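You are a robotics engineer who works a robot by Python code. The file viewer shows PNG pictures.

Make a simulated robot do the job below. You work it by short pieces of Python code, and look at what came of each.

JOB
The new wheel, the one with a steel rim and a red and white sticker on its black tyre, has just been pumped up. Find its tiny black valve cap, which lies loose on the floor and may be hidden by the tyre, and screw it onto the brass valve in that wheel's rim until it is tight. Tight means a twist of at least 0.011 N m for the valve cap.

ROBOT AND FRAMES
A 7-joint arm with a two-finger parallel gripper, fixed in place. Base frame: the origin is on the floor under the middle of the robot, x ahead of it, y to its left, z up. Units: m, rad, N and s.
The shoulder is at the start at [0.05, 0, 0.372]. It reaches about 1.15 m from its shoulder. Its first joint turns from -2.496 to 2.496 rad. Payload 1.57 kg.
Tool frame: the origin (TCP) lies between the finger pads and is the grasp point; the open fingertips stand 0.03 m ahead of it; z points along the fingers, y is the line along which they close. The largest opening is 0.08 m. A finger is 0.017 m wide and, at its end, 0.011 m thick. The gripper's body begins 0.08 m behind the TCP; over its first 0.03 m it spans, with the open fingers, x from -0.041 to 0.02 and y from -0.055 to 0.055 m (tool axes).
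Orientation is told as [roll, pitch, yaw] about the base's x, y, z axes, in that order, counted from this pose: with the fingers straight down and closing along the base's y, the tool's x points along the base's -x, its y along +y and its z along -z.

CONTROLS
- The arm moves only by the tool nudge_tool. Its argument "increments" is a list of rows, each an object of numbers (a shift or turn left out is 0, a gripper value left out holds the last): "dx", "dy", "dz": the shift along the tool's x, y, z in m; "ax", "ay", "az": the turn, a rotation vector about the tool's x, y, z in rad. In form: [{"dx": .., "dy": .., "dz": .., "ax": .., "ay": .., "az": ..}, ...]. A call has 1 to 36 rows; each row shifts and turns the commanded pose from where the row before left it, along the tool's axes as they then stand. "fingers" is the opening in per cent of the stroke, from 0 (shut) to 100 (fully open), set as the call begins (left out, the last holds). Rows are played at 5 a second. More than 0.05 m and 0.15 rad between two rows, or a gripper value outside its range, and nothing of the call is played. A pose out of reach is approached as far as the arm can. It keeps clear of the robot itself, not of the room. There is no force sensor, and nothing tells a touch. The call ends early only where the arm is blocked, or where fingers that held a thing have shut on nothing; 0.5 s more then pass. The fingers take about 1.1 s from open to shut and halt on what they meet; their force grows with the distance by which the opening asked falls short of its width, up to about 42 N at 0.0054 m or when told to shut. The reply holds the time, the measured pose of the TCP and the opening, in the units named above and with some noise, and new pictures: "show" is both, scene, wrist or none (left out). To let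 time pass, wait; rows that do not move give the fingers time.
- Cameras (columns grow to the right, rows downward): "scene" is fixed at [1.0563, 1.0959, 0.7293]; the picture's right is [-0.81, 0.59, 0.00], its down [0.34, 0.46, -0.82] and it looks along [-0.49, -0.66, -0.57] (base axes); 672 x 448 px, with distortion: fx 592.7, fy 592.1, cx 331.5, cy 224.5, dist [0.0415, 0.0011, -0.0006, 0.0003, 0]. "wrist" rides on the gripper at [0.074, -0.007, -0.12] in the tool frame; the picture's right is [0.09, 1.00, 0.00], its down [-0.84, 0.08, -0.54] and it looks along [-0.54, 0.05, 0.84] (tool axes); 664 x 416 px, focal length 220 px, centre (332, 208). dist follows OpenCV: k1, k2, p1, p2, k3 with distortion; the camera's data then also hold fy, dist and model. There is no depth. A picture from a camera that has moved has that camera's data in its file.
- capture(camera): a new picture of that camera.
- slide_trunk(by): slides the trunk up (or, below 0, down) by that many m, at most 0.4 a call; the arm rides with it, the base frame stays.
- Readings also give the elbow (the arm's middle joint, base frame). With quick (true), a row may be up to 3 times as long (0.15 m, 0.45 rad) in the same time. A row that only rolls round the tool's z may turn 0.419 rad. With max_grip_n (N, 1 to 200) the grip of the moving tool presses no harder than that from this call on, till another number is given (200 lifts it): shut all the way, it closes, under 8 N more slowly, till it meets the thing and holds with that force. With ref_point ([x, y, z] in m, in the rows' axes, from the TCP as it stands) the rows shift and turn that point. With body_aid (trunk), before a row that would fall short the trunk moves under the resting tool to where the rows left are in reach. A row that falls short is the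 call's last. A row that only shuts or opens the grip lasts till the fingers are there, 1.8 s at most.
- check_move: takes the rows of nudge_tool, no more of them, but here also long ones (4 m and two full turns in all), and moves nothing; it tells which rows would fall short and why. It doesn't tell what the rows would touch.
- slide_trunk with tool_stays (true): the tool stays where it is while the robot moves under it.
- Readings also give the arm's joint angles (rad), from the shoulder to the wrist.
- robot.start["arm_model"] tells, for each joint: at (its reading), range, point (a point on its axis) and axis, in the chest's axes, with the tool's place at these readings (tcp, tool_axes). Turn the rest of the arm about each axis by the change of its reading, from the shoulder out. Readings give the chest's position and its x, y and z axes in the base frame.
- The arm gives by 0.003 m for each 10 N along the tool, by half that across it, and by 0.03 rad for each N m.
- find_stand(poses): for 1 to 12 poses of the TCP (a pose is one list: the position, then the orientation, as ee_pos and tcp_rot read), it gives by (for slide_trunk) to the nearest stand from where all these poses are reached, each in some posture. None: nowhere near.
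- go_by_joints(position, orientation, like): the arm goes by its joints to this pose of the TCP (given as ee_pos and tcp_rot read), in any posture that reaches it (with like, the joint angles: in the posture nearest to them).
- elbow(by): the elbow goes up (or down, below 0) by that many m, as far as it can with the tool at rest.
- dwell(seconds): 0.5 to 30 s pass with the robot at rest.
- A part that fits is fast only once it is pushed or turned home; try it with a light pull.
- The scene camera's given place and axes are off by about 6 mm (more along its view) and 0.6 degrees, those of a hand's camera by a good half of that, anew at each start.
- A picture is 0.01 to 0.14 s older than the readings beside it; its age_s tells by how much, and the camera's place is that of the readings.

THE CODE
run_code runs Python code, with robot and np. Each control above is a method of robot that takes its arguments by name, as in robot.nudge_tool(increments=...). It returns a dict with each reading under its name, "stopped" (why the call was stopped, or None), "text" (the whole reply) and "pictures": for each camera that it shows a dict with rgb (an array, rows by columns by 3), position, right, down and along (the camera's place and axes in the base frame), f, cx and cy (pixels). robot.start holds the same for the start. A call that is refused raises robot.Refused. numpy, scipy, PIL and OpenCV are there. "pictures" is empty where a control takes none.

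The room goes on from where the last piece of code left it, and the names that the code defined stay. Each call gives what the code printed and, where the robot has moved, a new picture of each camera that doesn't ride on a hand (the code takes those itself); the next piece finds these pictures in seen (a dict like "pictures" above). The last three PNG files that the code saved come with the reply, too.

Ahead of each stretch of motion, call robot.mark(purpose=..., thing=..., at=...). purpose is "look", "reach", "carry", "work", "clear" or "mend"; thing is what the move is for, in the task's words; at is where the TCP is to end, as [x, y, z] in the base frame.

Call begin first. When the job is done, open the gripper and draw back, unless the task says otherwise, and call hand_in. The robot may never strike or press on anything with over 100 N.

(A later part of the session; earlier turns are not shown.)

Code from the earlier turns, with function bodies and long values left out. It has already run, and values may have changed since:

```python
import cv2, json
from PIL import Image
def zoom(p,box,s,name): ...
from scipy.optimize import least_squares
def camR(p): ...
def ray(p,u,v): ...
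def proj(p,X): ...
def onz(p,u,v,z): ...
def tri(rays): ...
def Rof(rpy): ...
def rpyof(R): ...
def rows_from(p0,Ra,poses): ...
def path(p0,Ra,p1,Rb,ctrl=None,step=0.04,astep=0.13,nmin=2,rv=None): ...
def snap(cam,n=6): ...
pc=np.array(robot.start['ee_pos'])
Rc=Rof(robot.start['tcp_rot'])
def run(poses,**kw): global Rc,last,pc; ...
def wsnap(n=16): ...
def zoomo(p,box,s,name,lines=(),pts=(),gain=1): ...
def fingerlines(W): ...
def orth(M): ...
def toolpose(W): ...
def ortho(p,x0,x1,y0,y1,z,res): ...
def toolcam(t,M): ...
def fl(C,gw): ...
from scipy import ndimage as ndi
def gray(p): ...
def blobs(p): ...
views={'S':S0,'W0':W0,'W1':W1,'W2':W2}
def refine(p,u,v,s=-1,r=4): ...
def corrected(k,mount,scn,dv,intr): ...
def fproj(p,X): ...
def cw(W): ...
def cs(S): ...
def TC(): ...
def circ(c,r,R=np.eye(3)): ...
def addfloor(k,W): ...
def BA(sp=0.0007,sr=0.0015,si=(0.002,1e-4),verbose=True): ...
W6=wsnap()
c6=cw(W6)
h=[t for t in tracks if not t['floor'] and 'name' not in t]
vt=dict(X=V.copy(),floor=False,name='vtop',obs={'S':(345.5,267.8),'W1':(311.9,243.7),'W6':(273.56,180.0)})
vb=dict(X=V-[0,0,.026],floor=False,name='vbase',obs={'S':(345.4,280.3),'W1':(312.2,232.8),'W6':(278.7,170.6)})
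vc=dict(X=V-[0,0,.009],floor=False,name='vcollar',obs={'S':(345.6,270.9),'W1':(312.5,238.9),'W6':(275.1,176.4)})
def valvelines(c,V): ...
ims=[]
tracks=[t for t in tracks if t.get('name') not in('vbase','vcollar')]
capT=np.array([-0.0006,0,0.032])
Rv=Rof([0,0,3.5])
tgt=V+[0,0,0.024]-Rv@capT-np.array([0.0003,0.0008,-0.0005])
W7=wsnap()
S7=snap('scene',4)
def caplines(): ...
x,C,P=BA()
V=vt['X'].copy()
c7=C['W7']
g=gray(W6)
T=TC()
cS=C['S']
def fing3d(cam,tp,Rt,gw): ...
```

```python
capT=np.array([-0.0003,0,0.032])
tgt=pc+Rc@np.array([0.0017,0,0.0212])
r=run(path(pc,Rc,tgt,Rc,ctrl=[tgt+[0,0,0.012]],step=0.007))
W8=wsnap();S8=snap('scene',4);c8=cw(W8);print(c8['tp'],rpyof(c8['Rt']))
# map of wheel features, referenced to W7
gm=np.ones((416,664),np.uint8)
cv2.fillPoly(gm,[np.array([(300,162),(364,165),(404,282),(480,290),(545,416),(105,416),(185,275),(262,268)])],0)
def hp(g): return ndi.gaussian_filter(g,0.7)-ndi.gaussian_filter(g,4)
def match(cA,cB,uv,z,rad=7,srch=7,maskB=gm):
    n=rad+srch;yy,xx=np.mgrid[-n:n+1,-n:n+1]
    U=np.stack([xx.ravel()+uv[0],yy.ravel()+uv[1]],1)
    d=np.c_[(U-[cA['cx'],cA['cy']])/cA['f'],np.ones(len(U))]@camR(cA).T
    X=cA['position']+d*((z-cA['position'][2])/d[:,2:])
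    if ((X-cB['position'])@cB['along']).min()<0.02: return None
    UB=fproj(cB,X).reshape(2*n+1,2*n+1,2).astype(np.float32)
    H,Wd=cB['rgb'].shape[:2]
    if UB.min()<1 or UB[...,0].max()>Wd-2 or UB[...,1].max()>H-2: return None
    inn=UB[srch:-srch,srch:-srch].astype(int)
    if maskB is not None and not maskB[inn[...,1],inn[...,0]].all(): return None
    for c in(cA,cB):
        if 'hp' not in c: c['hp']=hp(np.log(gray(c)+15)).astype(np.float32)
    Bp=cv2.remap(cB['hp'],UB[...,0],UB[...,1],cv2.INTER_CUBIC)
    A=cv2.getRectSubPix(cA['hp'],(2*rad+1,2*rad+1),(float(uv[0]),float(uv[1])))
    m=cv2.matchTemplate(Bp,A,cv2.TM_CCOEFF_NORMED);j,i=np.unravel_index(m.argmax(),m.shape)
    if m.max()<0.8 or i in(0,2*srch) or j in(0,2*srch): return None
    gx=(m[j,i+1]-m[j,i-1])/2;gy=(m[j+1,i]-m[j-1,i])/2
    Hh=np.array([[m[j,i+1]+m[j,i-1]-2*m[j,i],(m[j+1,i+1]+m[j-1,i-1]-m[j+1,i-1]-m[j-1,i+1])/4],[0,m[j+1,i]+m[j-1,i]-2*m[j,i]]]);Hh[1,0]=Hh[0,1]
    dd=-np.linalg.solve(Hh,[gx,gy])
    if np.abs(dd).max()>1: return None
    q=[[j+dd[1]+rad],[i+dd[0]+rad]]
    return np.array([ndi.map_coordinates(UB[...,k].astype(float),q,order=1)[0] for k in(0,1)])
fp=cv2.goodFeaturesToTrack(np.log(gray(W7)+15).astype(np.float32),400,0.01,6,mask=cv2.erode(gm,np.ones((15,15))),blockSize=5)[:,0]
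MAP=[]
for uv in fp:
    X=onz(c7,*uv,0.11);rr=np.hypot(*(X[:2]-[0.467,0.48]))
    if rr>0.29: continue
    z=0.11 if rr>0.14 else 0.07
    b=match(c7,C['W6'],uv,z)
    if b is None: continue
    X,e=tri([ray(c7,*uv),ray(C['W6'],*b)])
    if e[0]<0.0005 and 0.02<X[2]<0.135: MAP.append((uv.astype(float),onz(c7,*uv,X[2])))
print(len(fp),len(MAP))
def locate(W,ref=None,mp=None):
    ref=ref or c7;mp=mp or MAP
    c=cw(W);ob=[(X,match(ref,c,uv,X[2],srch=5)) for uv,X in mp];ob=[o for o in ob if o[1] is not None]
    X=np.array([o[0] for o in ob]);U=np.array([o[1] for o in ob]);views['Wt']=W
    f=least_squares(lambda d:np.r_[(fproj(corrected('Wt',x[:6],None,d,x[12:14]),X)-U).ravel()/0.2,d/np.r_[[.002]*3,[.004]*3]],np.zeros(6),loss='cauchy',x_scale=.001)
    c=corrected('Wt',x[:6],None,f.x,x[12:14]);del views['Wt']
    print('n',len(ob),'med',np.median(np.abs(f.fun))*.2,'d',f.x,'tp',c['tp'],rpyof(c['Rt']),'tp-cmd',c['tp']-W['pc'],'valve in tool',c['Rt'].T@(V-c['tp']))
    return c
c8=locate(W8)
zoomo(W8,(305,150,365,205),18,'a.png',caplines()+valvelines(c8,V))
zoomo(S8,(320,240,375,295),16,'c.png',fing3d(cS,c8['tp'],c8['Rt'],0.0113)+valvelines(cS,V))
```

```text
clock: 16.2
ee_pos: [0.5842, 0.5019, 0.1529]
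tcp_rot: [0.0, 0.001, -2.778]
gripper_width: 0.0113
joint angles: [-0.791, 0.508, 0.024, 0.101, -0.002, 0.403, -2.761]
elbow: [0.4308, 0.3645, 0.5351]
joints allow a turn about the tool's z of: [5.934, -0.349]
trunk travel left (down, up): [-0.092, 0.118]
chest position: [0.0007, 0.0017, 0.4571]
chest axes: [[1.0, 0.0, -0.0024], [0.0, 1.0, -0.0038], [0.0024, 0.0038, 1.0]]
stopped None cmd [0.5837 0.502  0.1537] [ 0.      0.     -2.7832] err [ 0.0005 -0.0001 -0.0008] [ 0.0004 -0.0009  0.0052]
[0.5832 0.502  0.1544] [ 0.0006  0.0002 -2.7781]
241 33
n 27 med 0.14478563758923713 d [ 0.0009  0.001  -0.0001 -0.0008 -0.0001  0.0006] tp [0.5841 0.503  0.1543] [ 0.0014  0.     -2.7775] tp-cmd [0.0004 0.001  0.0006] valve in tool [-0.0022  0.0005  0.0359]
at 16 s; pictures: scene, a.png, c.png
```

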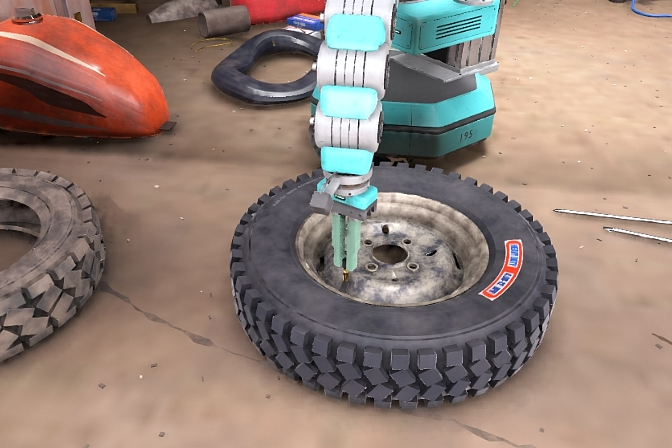

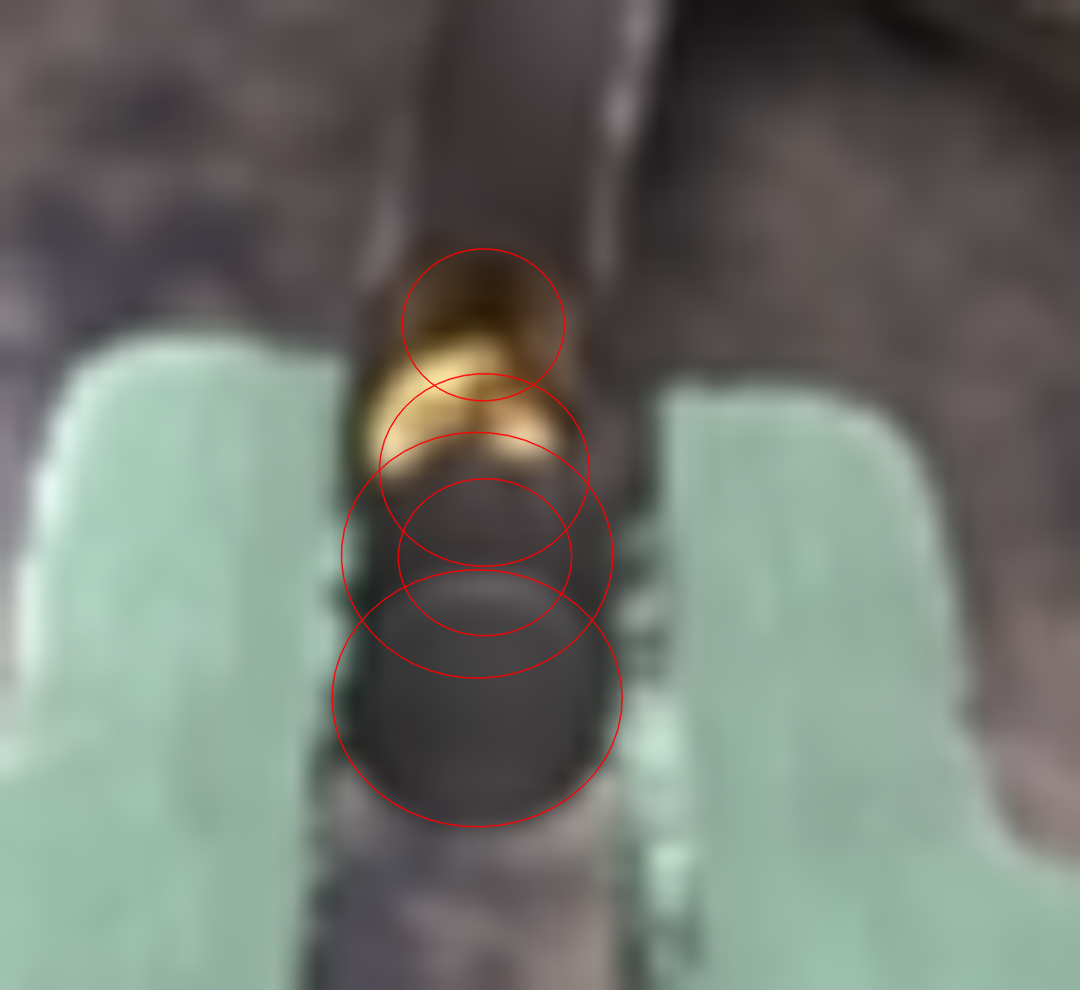

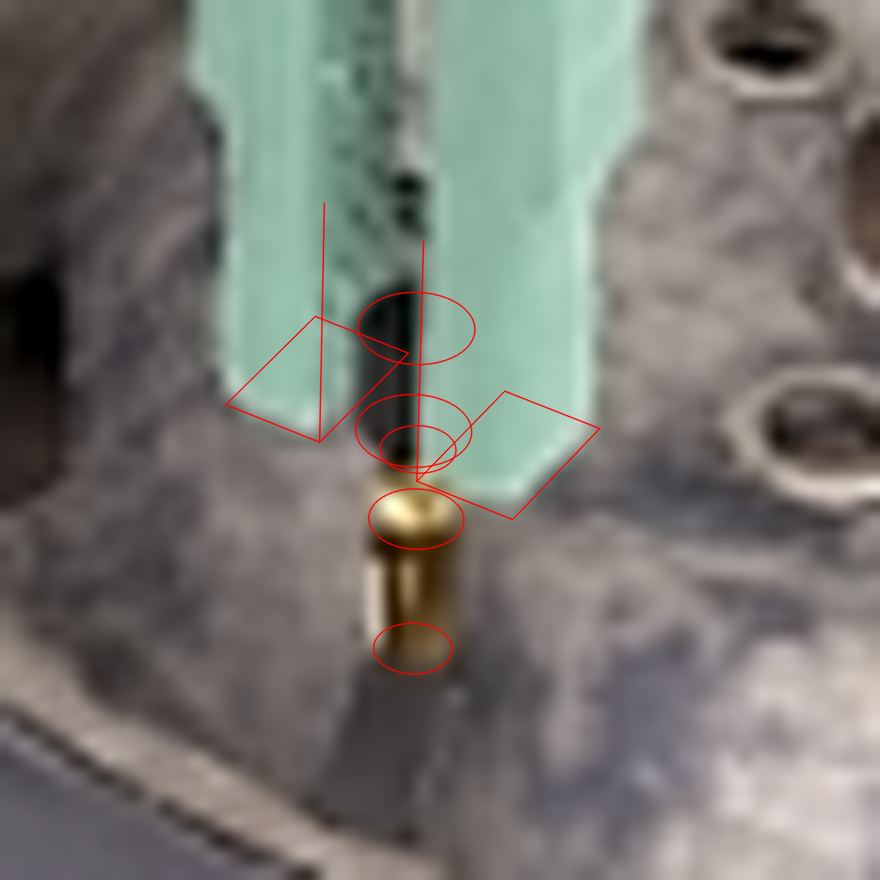

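```python
W8b=wsnap(32);S8b=snap('scene',6)
print(W8b['position'],W8['position'])
c8b=locate(W8b)
T=TC()
def prof(W,r0,r1):
    im=W['rgb'];y=(im[...,0]-im[...,2]);print(np.round(y[r0:r1,323:340]).astype(int))
prof(W7,149,172);prof(W8b,161,178)
print(onz(T,331.5,155.4,0.0676),onz(T,331,168.3,0.047))
im=np.clip(W7['rgb'],0,255).astype(np.uint8);im=cv2.resize(im,None,fx=2,fy=2)
for uv,X in MAP:
    cv2.circle(im,tuple((uv*2).astype(int)),3,(0,255,255));cv2.putText(im,'%d'%(X[2]*1000),tuple((uv*2+4).astype(int)),0,.4,(255,255,0))
Image.fromarray(im).save('a.png')
Image.fromarray(np.hstack([zoomo(W,(316,148,346,198),14,None,gain=1.3) for W in (W7,W8,W8b)])).save('b.png')
Image.fromarray(np.hstack([zoomo(W,(328,240,364,290),14,None) for W in (S7,S8,S8b)])).save('c.png')
```

```text
[0.6495 0.5352 0.2744] [0.6495 0.5352 0.2744]
n 27 med 0.14058546286580054 d [ 0.0009  0.001  -0.0001 -0.0008 -0.0001  0.0006] tp [0.5841 0.503  0.1543] [ 0.0014 -0.     -2.7775] tp-cmd [0.0004 0.001  0.0006] valve in tool [-0.0022  0.0005  0.0359]
[[ 11  11  10   9   8   7   7   7   8   7   8   7   7   8   8   7   6]
 [ 11  11  10   9   8   8   9  10  10  10  10   9   8   8   8   7   6]
 [ 11  11  10   9   9  12  14  16  17  17  16  13  11   9   8   8   7]
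 [ 10  10   9  10  13  18  23  26  27  26  25  21  15  11   9   8   7]
 [  9   9  10  12  18  27  32  34  34  35  34  29  22  15  11   8   8]
 [  8   9  10  15  24  34  39  41  43  44  42  37  28  19  13  10   8]
 [  8   9  11  17  29  42  50  55  58  59  57  50  38  25  15  10   8]
 [  7   8  12  20  37  56  69  75  79  80  78  70  54  35  19  12   9]
 [  7   8  13  27  50  72  86  92  93  95  96  91  74  50  27  14  10]
 [  7   9  17  36  62  82  91  92  84  93  99 100  89  66  37  18  11]
 [  6   9  19  41  65  77  78  77  78  84  90  95  91  73  44  22  12]
 [  5   8  18  38  56  59  55  52  67  74  77  80  80  67  43  22  12]
 [  4   6  15  29  39  35  32  41  61  69  66  61  59  55  36  20  12]
 [  4   6  10  18  23  19  22  34  56  66  65  56  56  50  32  18  12]
 [  6   7   9  12  14  13  23  40  52  59  64  64  66  51  31  18  13]
 [ 10  10  11  14  18  18  32  35  37  42  54  67  67  50  29  17  13]
 [ 13  13  14  20  28  33  33  25  18  23  41  60  63  46  26  16  13]
 [ 15  15  16  23  34  41  37  22   3  10  34  55  57  41  23  15  13]
 [ 16  15  17  24  38  50  48  33  20  23  39  54  53  37  22  14  13]
 [ 15  15  17  23  36  52  57  47  37  38  48  54  48  33  20  14  14]
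 [ 13  15  17  20  29  43  51  49  45  45  48  46  38  26  17  14  14]
 [  8  14  17  19  23  29  35  37  37  37  36  32  25  18  15  15  15]
 [  5  13  17  19  20  22  23  23  24  24  22  20  17  14  14  15  15]]
[[ 9  9  8  7  6  6  6  6  6  6  5  6  6  7  8  8  7]
 [ 9  8  8  7  7  8  9  9  8  7  7  7  7  7  8  9  8]
 [ 9  8  8  8 10 13 16 16 15 13 12 11 10  8  8  9  8]
 [ 8  8  8 10 15 22 26 26 24 22 22 20 16 12  9  9  8]
 [ 7  7  9 14 22 30 34 33 31 30 30 29 24 16 11  8  8]
 [ 6  7 10 18 27 35 38 37 36 35 36 36 30 21 13  9  7]
 [ 5  6 11 20 31 38 42 42 42 41 41 40 35 25 15  9  7]
 [ 3  5 11 22 36 46 51 54 55 52 49 45 38 28 17 10  7]
 [-1  3 12 28 46 61 69 72 71 66 58 50 40 29 17 10  7]
 [-5  2 17 40 62 78 85 86 83 77 67 55 42 29 16  9  6]
 [-7  5 27 55 77 89 91 90 87 82 74 62 45 28 15  8  6]
 [-6 10 38 68 86 91 89 85 83 83 81 70 51 30 15  8  5]
 [-5 14 45 73 85 83 76 70 69 75 81 74 55 31 15  9  6]
 [-4 14 44 69 74 66 54 46 46 56 66 64 48 29 15  9  7]
 [-5 11 36 55 56 44 31 24 24 33 41 41 32 20 12  9  7]
 [-6  6 22 34 33 24 15 11 11 15 19 19 16 12  9  8  6]
 [-8 -1  9 15 15 12  8  7  7  8  9  9  8  7  7  7  5]]
[ 0.0069 -0.0003  0.0676] [ 0.0034 -0.0004  0.047 ]
at 16 s; pictures: a.png, b.png, c.png
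```

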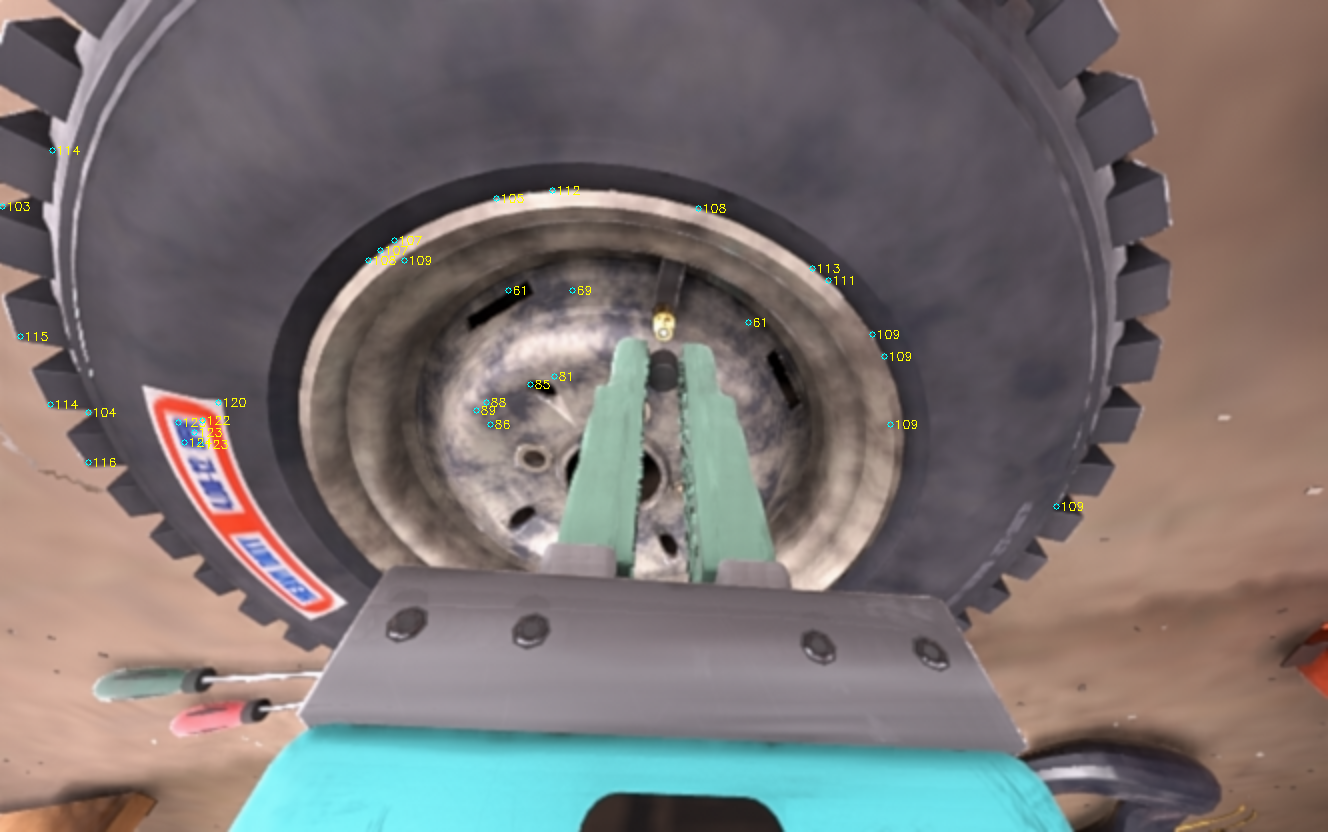

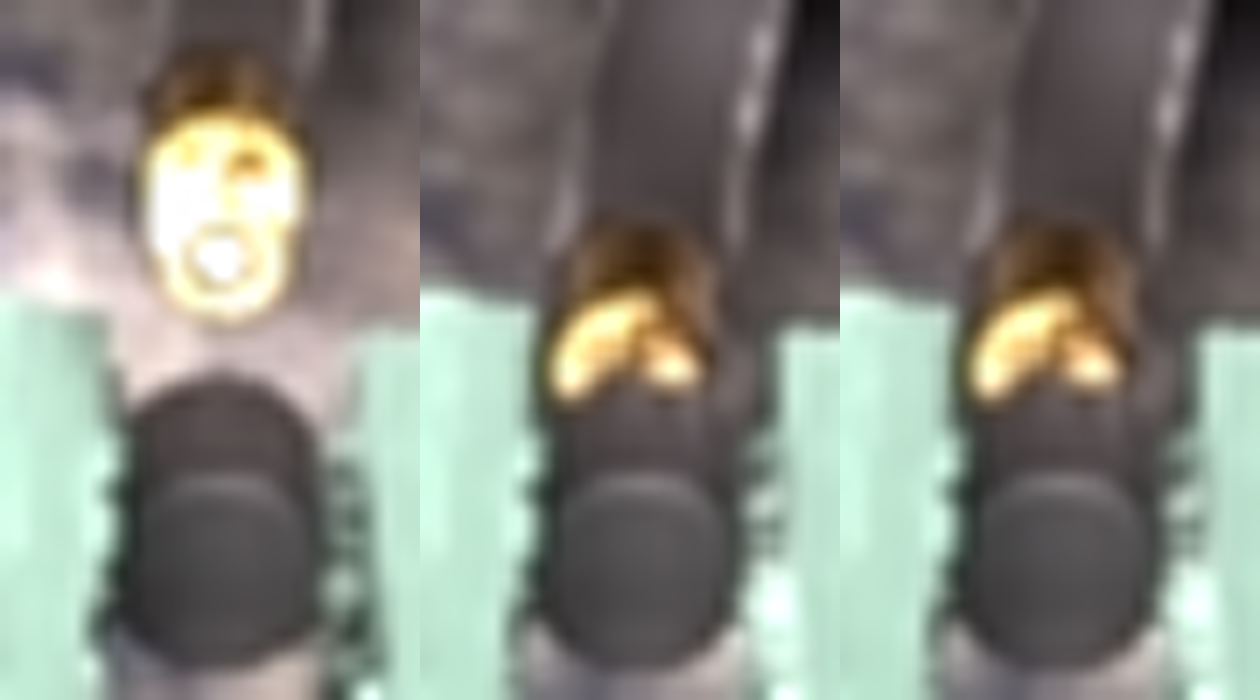

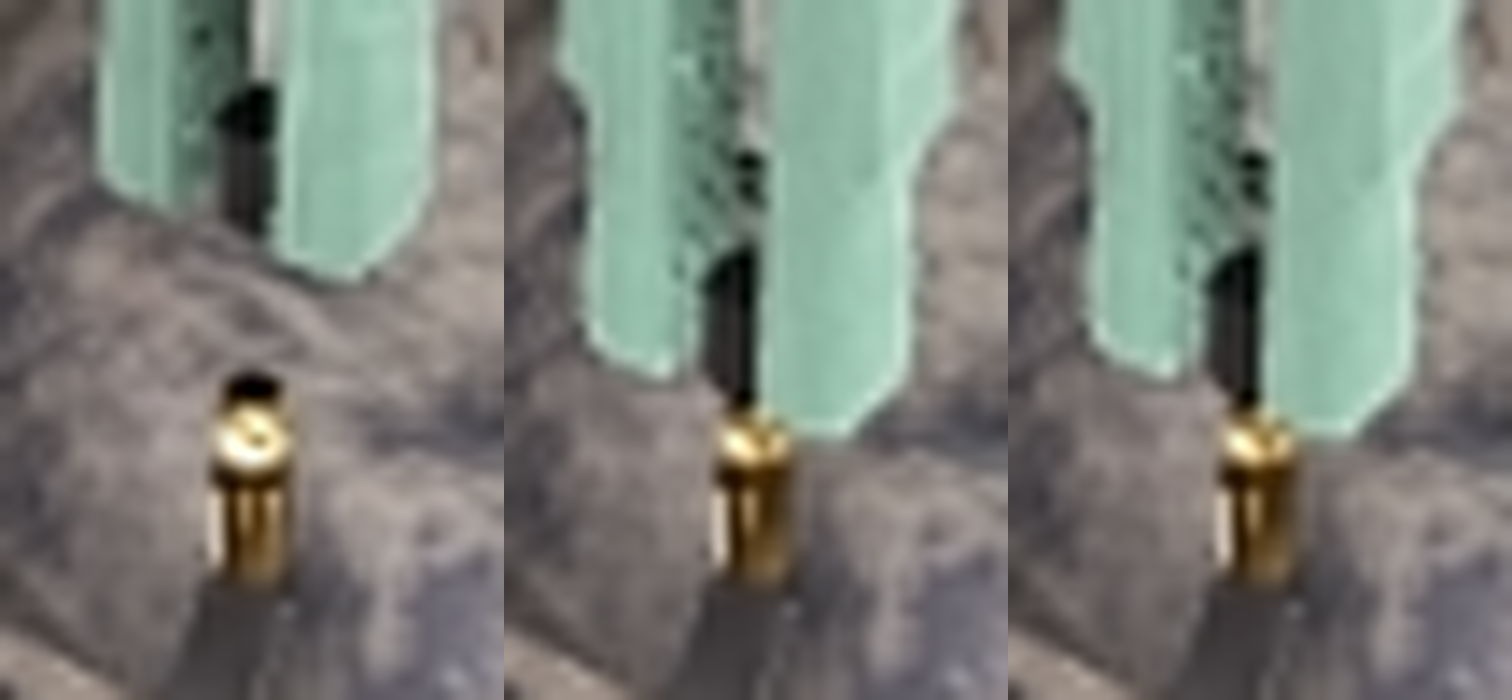

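```python
def look(tag=''):
    W=wsnap(20);S=snap('scene',4);c=locate(W)
    a=np.hstack([zoomo(W,(313,156,349,204),16,None,L,gain=1.3) for L in([],caplines()+valvelines(c,V))]);Image.fromarray(a).save('a.png')
    b=np.hstack([zoomo(S,(328,244,364,292),16,None,L) for L in([],fing3d(cS,c['tp'],c['Rt'],W['gw'])+valvelines(cS,V))]);Image.fromarray(b).save('b.png')
    return W,S,c
def valvelines(c,V): return [proj(c,circ(V,0.004)),proj(c,circ(V-[0,0,0.011],0.0053)),proj(c,circ(V-[0,0,0.026],0.0043))]
# denser map from the two views over the valve
MAP2=[]
for uv in fp:
    X=onz(c7,*uv,0.11);rr=np.hypot(*(X[:2]-[0.467,0.48]))
    if rr>0.29: continue
    b=match(c7,c8b,uv,0.11 if rr>0.14 else 0.07,srch=5)
    if b is None: continue
    X,e=tri([ray(c7,*uv),ray(c8b,*b)])
    if e[0]<0.0002 and 0.03<X[2]<0.135: MAP2.append((uv.astype(float),onz(c7,*uv,X[2])))
print(len(MAP2))
tgt=pc+Rc@np.array([-0.0012,0,0.0024])
r=run(path(pc,Rc,tgt,Rc,nmin=3))
W9,S9,c9=look();locate(W9,mp=MAP2);prof(W9,161,178)
```

```text
122
clock: 17.0
ee_pos: [0.5818, 0.5028, 0.1502]
tcp_rot: [0.0, 0.001, -2.778]
gripper_width: 0.0113
joint angles: [-0.791, 0.508, 0.023, 0.103, -0.002, 0.401, -2.761]
elbow: [0.4266, 0.3603, 0.5337]
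joints allow a turn about the tool's z of: [5.934, -0.349]
trunk travel left (down, up): [-0.092, 0.118]
chest position: [0.0007, 0.0018, 0.4571]
chest axes: [[1.0, 0.0, -0.0024], [0.0, 1.0, -0.0039], [0.0024, 0.0039, 1.0]]
stopped None cmd [0.5826 0.5016 0.1513] [ 0.      0.     -2.7832] err [-0.0008  0.0012 -0.0011] [ 0.0004 -0.0009  0.0052]
n 27 med 0.08269848545900362 d [ 0.0007  0.0005  0.0006  0.0002 -0.0017  0.0004] tp [0.5826 0.5022 0.152 ] [ 0.001   0.0008 -2.7788] tp-cmd [0.     0.0006 0.0007] valve in tool [-0.0005  0.0003  0.0336]
n 117 med 0.10932371173419142 d [ 0.0008  0.0005  0.0005 -0.0001 -0.0006  0.0009] tp [0.5828 0.5022 0.1519] [ 0.0008 -0.0003 -2.7783] tp-cmd [0.0002 0.0007 0.0006] valve in tool [-0.0007  0.0003  0.0335]
[[ 9  8  8  6  6  7  8  8  8  8  8  8  7  7  8  8  7]
 [ 8  8  8  7  8 10 13 14 14 13 13 13 11 10  9 10  8]
 [ 8  8  8  8 12 17 22 23 23 22 23 22 18 14 11 10  9]
 [ 7  7  8 12 18 25 30 32 31 31 33 33 28 20 14 11  9]
 [ 6  7  9 15 24 31 35 36 35 36 40 41 36 26 17 11  9]
 [ 5  6 10 19 28 35 38 39 38 40 44 46 41 30 19 12  8]
 [ 4  6 11 20 31 38 44 46 48 48 50 49 43 31 19 11  8]
 [ 3  4 10 21 34 46 56 63 65 63 59 53 44 31 18 10  7]
 [-1  2  9 23 40 57 71 79 82 78 69 58 45 31 18  9  6]
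 [-5  0 10 27 48 67 80 86 88 86 79 65 47 31 17  9  6]
 [-7  0 13 33 56 73 83 87 89 91 87 74 54 34 18  9  5]
 [-8  0 17 40 62 78 87 88 89 92 93 84 64 41 21 10  5]
 [-8  2 20 44 65 80 86 85 82 84 88 85 70 48 27 13  7]
 [-7  2 19 41 60 70 72 67 61 61 69 73 67 51 31 16  8]
 [-8  1 15 32 44 49 47 41 35 34 41 49 50 42 28 16  9]
 [-8 -1  8 19 25 26 23 19 16 15 19 25 28 26 20 13  7]
 [-9 -4  2  8 11 12 10  9  8  8  9 11 13 14 11  9  6]]
at 17 s; pictures: scene, a.png, b.png
```

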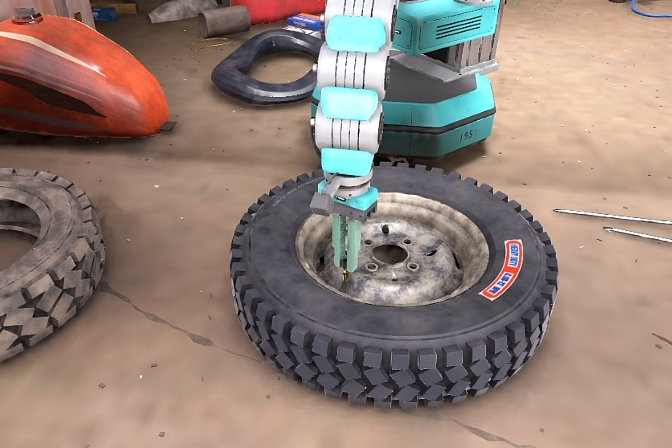

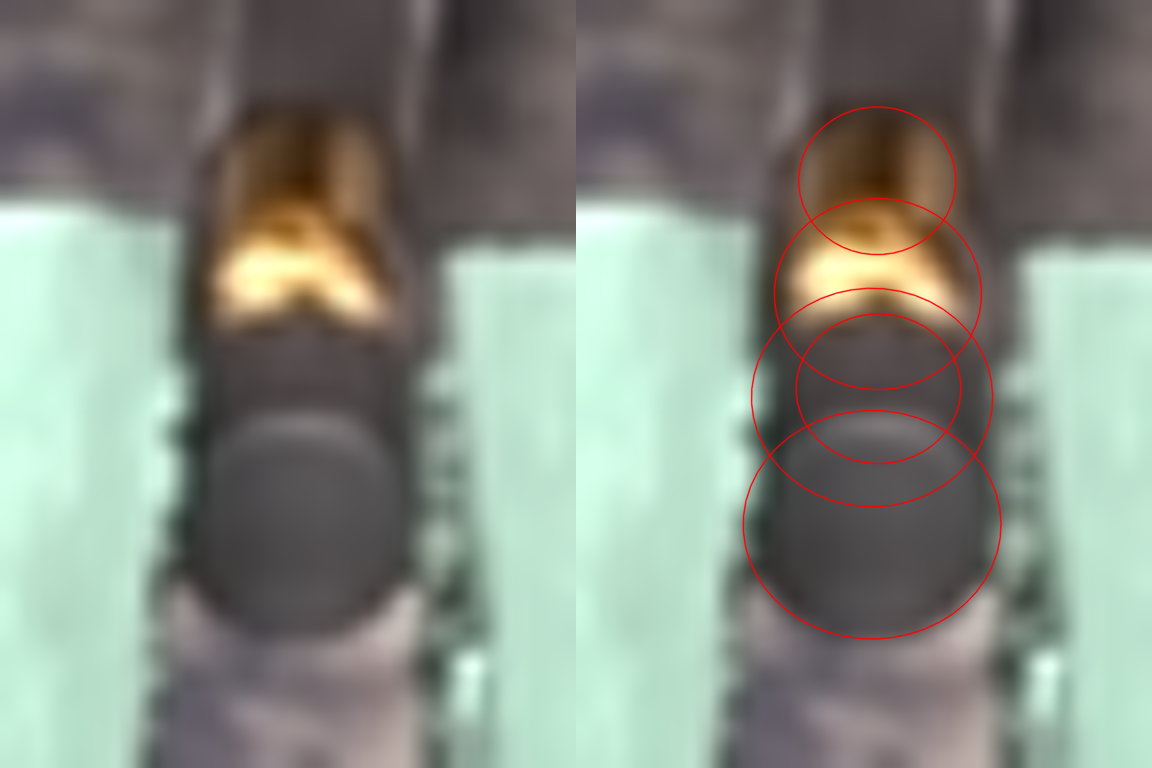

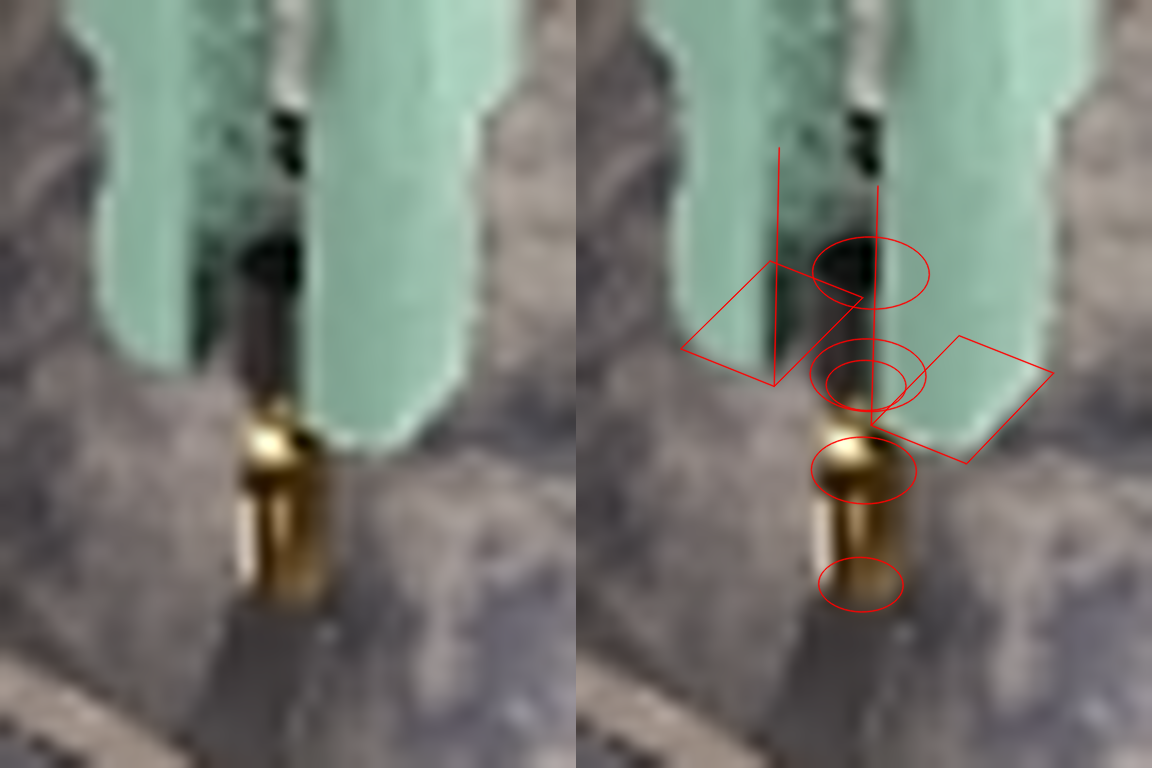

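```python
tgt=pc+Rc@np.array([-0.0001,0.0001,0.0065])
r=run(path(pc,Rc,tgt,Rc,nmin=5))
W10,S10,c10=look();locate(W10,mp=MAP2)
for W in (W9,W10): print(np.round(gray(W)[170:200,330:333].mean(1)))
```

```text
clock: 18.3
ee_pos: [0.5816, 0.5021, 0.1453]
tcp_rot: [0.0, 0.001, -2.778]
gripper_width: 0.0113
joint angles: [-0.787, 0.511, 0.021, 0.101, 0.0, 0.4, -2.759]
elbow: [0.4328, 0.3631, 0.5283]
joints allow a turn about the tool's z of: [5.934, -0.349]
trunk travel left (down, up): [-0.092, 0.118]
chest position: [0.0007, 0.0018, 0.4571]
chest axes: [[1.0, 0.0, -0.0024], [0.0, 1.0, -0.0039], [0.0024, 0.0039, 1.0]]
stopped None cmd [0.5825 0.5014 0.1448] [ 0.      0.     -2.7832] err [-0.0009  0.0007  0.0005] [ 0.0004 -0.0009  0.0052]
n 27 med 0.12877921832688344 d [ 0.0007  0.      0.0007 -0.0019 -0.0012 -0.0019] tp [0.5823 0.5017 0.146 ] [ 0.0003  0.0007 -2.7793] tp-cmd [-0.0003  0.0003  0.0012] valve in tool [-0.      0.0001  0.0276]
n 118 med 0.17767080482236963 d [ 0.0009  0.0003  0.0008 -0.0027 -0.0018 -0.0006] tp [0.5824 0.502  0.1461] [ 0.0014  0.001  -2.778 ] tp-cmd [-0.0001  0.0006  0.0014] valve in tool [-0.0003  0.0002  0.0278]
[ 88. 131. 189. 153. 109.  73.  62.  64.  62.  60.  54.  64.  90.  75.  65.  66.  66.  64.  62.  60.  59.  59.  62.  64.  62.  65.  88.  93.  86.  89.]
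[ 41.  66. 101. 111.  95.  66.  58.  59.  58.  56.  52.  64.  93.  78.  67.  68.  68.  66.  65.  62.  61.  61.  64.  65.  64.  70.  97. 100.  94.  94.]
at 18 s; pictures: scene, a.png, b.png
```

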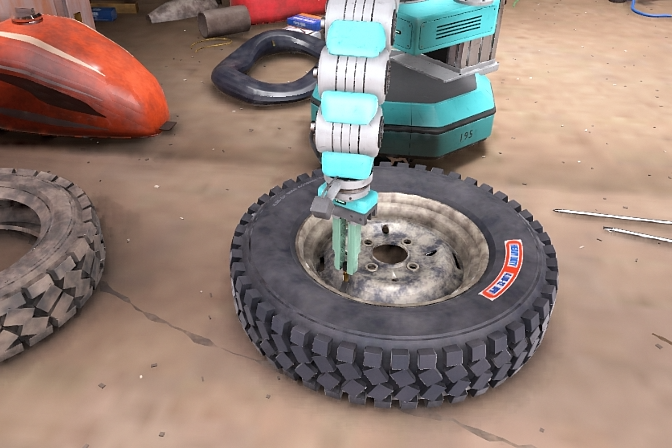

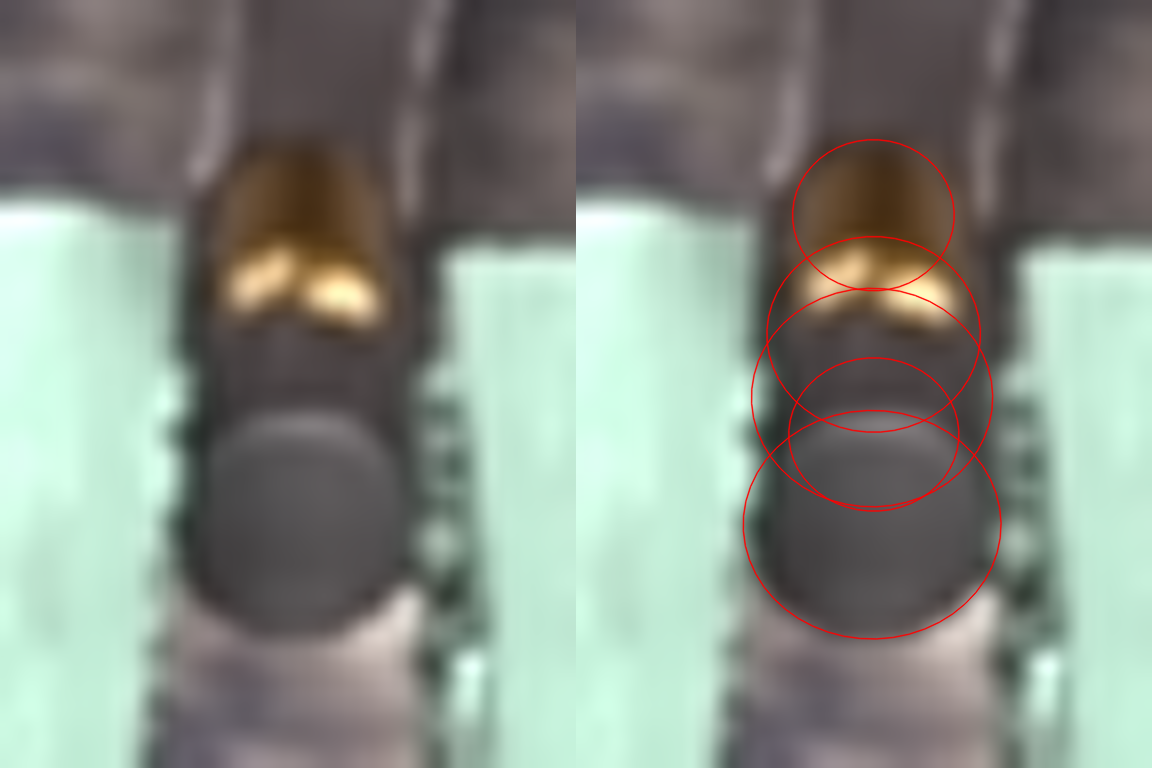

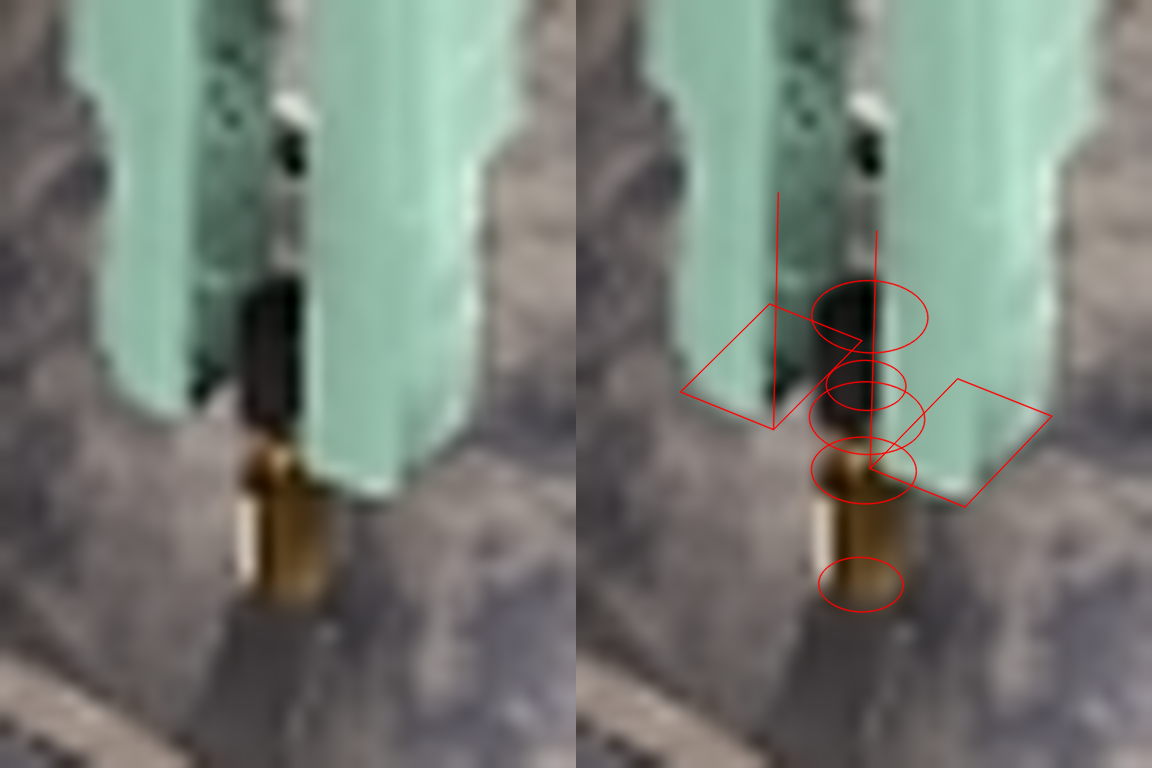

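```python
robot.mark(purpose='work',thing='valve cap',at=[0.5825,0.5017,0.142])
tgt=pc+Rc@np.array([0,0,0.0026])
r=run(path(pc,Rc,tgt,Rc,nmin=3))
W11,S11,c11=look();locate(W11,mp=MAP2)
for W in (W10,W11): print(np.round(gray(W)[170:200,330:333].mean(1)))
```

```text
clock: 18.9
ee_pos: [0.5829, 0.5042, 0.1439]
tcp_rot: [0.0, 0.001, -2.778]
gripper_width: 0.0113
joint angles: [-0.787, 0.515, 0.021, 0.099, 0.0, 0.4, -2.759]
elbow: [0.4324, 0.3609, 0.5284]
joints allow a turn about the tool's z of: [5.934, -0.349]
trunk travel left (down, up): [-0.092, 0.118]
chest position: [0.0007, 0.0018, 0.4571]
chest axes: [[1.0, 0.0, -0.0024], [0.0, 1.0, -0.0038], [0.0024, 0.0038, 1.0]]
stopped None cmd [0.5825 0.5014 0.1422] [ 0.      0.     -2.7832] err [0.0004 0.0028 0.0017] [ 0.0004 -0.0009  0.0052]
n 26 med 0.1435929257510935 d [ 0.0016 -0.     -0.0003 -0.0015 -0.0003  0.0006] tp [0.5827 0.5025 0.144 ] [ 0.0007 -0.0011 -2.7786] tp-cmd [0.0002 0.001  0.0018] valve in tool [-0.0007  0.0006  0.0256]
n 117 med 0.14317155051774932 d [ 0.0018 -0.0001 -0.     -0.0011 -0.0022  0.0013] tp [0.583  0.5024 0.1442] [ 0.001   0.0009 -2.778 ] tp-cmd [0.0004 0.001  0.0021] valve in tool [-0.0009  0.0004  0.0259]
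[ 41.  66. 101. 111.  95.  66.  58.  59.  58.  56.  52.  64.  93.  78.  67.  68.  68.  66.  65.  62.  61.  61.  64.  65.  64.  70.  97. 100.  94.  94.]
[ 40.  42.  44.  47.  54.  56.  56.  56.  56.  55.  51.  64.  92.  77.  67.  68.  67.  66.  64.  62.  61.  61.  64.  66.  62.  79. 122. 122. 102.  88.]
at 19 s; pictures: scene, a.png, b.png
```

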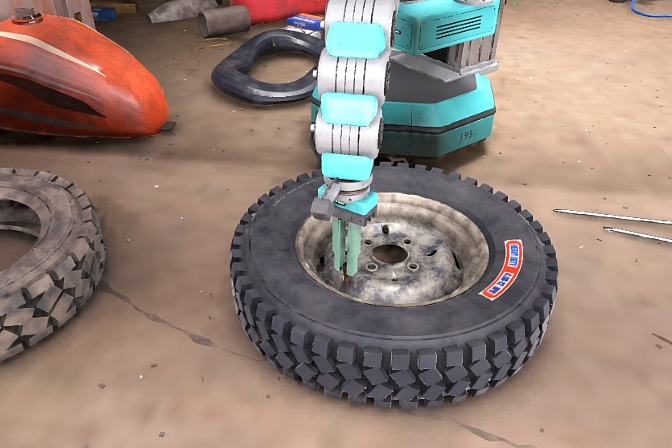

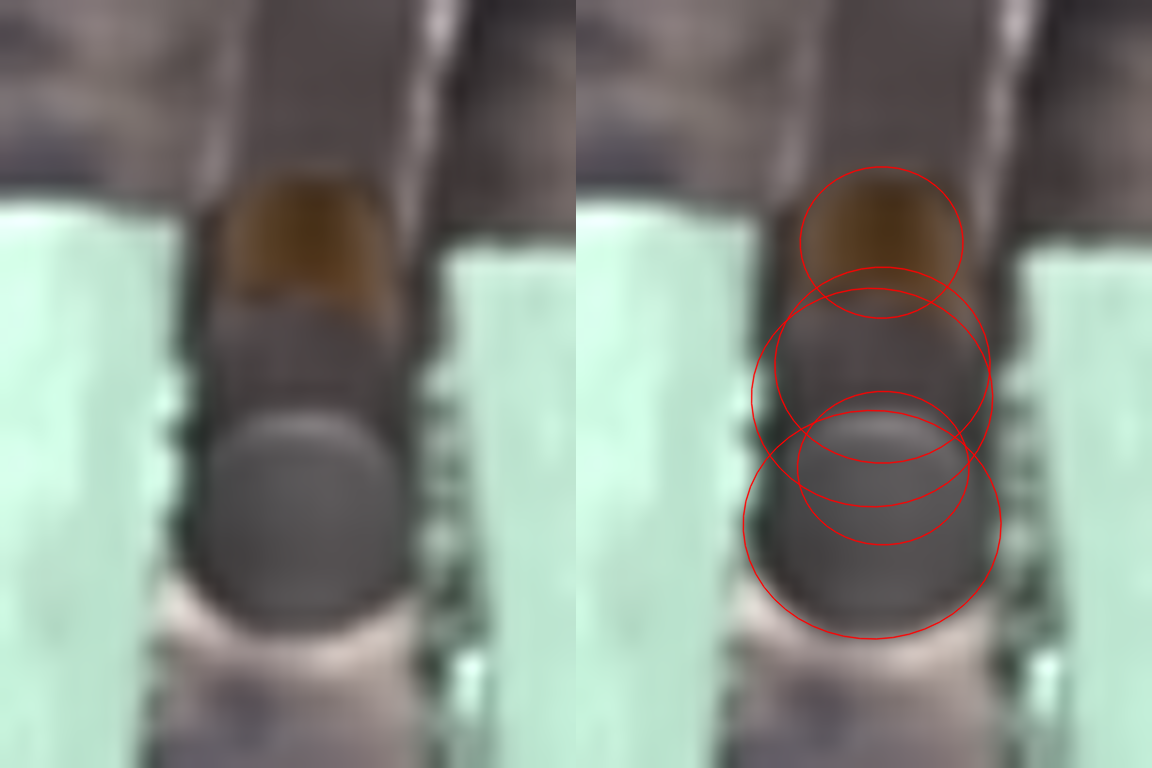

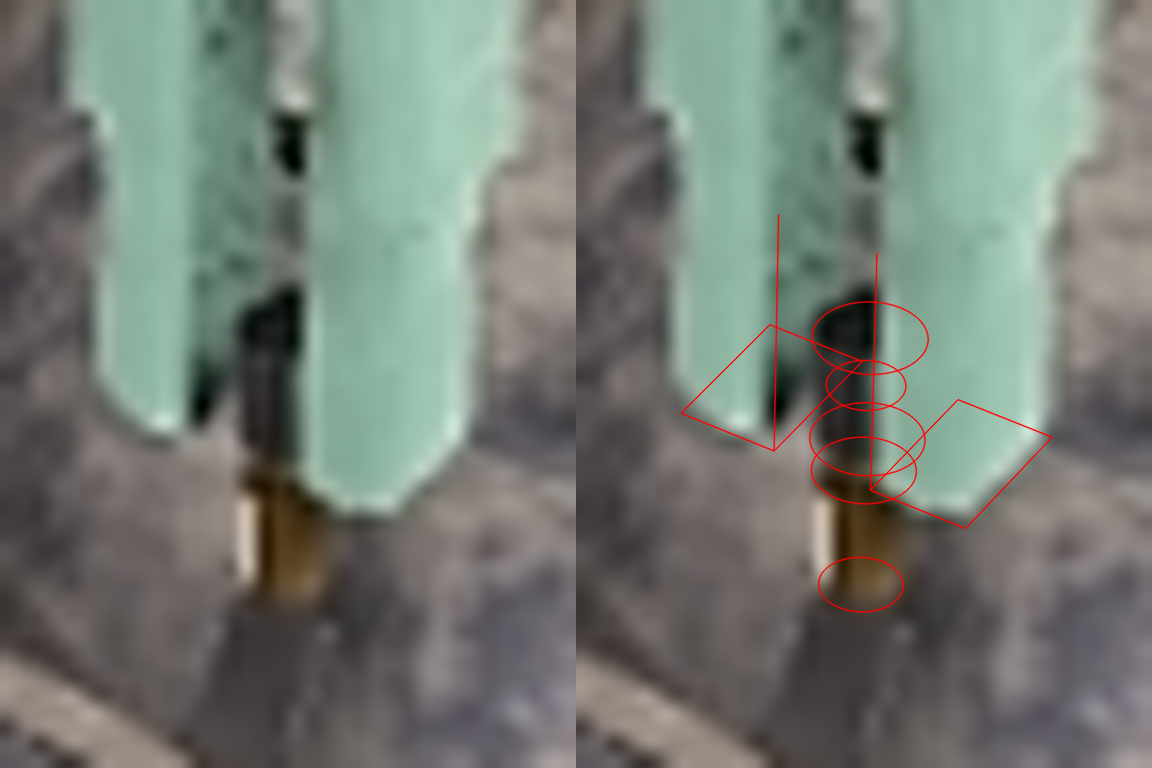

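```python
tgt=pc+Rc@np.array([-0.0002,0.0002,0.0015])
r=run(path(pc,Rc,tgt,Rc,nmin=2))
W12,S12,c12=look();locate(W12,mp=MAP2)
for W in (W11,W12): print(np.round(gray(W)[170:200,330:333].mean(1)))
```

```text
clock: 19.4
ee_pos: [0.5829, 0.5044, 0.1407]
tcp_rot: [0.0, 0.001, -2.778]
gripper_width: 0.0114
joint angles: [-0.787, 0.515, 0.021, 0.099, -0.002, 0.398, -2.759]
elbow: [0.4272, 0.3597, 0.5265]
joints allow a turn about the tool's z of: [5.934, -0.349]
trunk travel left (down, up): [-0.092, 0.118]
chest position: [0.0007, 0.0017, 0.4571]
chest axes: [[1.0, -0.0002, -0.0024], [0.0002, 1.0, -0.0038], [0.0024, 0.0038, 1.0]]
stopped None cmd [0.5824 0.5012 0.1407] [ 0.      0.     -2.7832] err [0.0005 0.0032 0.    ] [ 0.0004 -0.0009  0.0052]
n 25 med 0.15961762084668152 d [-0.0002  0.0019 -0.0001 -0.0028  0.0004  0.0011] tp [0.5828 0.5019 0.1422] [ 0.0026 -0.0007 -2.779 ] tp-cmd [0.0004 0.0008 0.0016] valve in tool [-0.0006  0.      0.0239]
n 110 med 0.15874295110167225 d [-0.0001  0.0018 -0.     -0.0023 -0.001   0.0012] tp [0.5829 0.5019 0.1423] [ 0.0026  0.0007 -2.7788] tp-cmd [0.0004 0.0008 0.0017] valve in tool [-0.0007 -0.      0.024 ]
[ 40.  42.  44.  47.  54.  56.  56.  56.  56.  55.  51.  64.  92.  77.  67.  68.  67.  66.  64.  62.  61.  61.  64.  66.  62.  79. 122. 122. 102.  88.]
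[ 39.  40.  42.  47.  56.  58.  58.  58.  57.  56.  51.  59.  82.  70.  61.  62.  61.  60.  60.  59.  59.  60.  60.  60.  56.  93. 158. 161. 138. 116.]
at 19 s; pictures: scene, a.png, b.png
```

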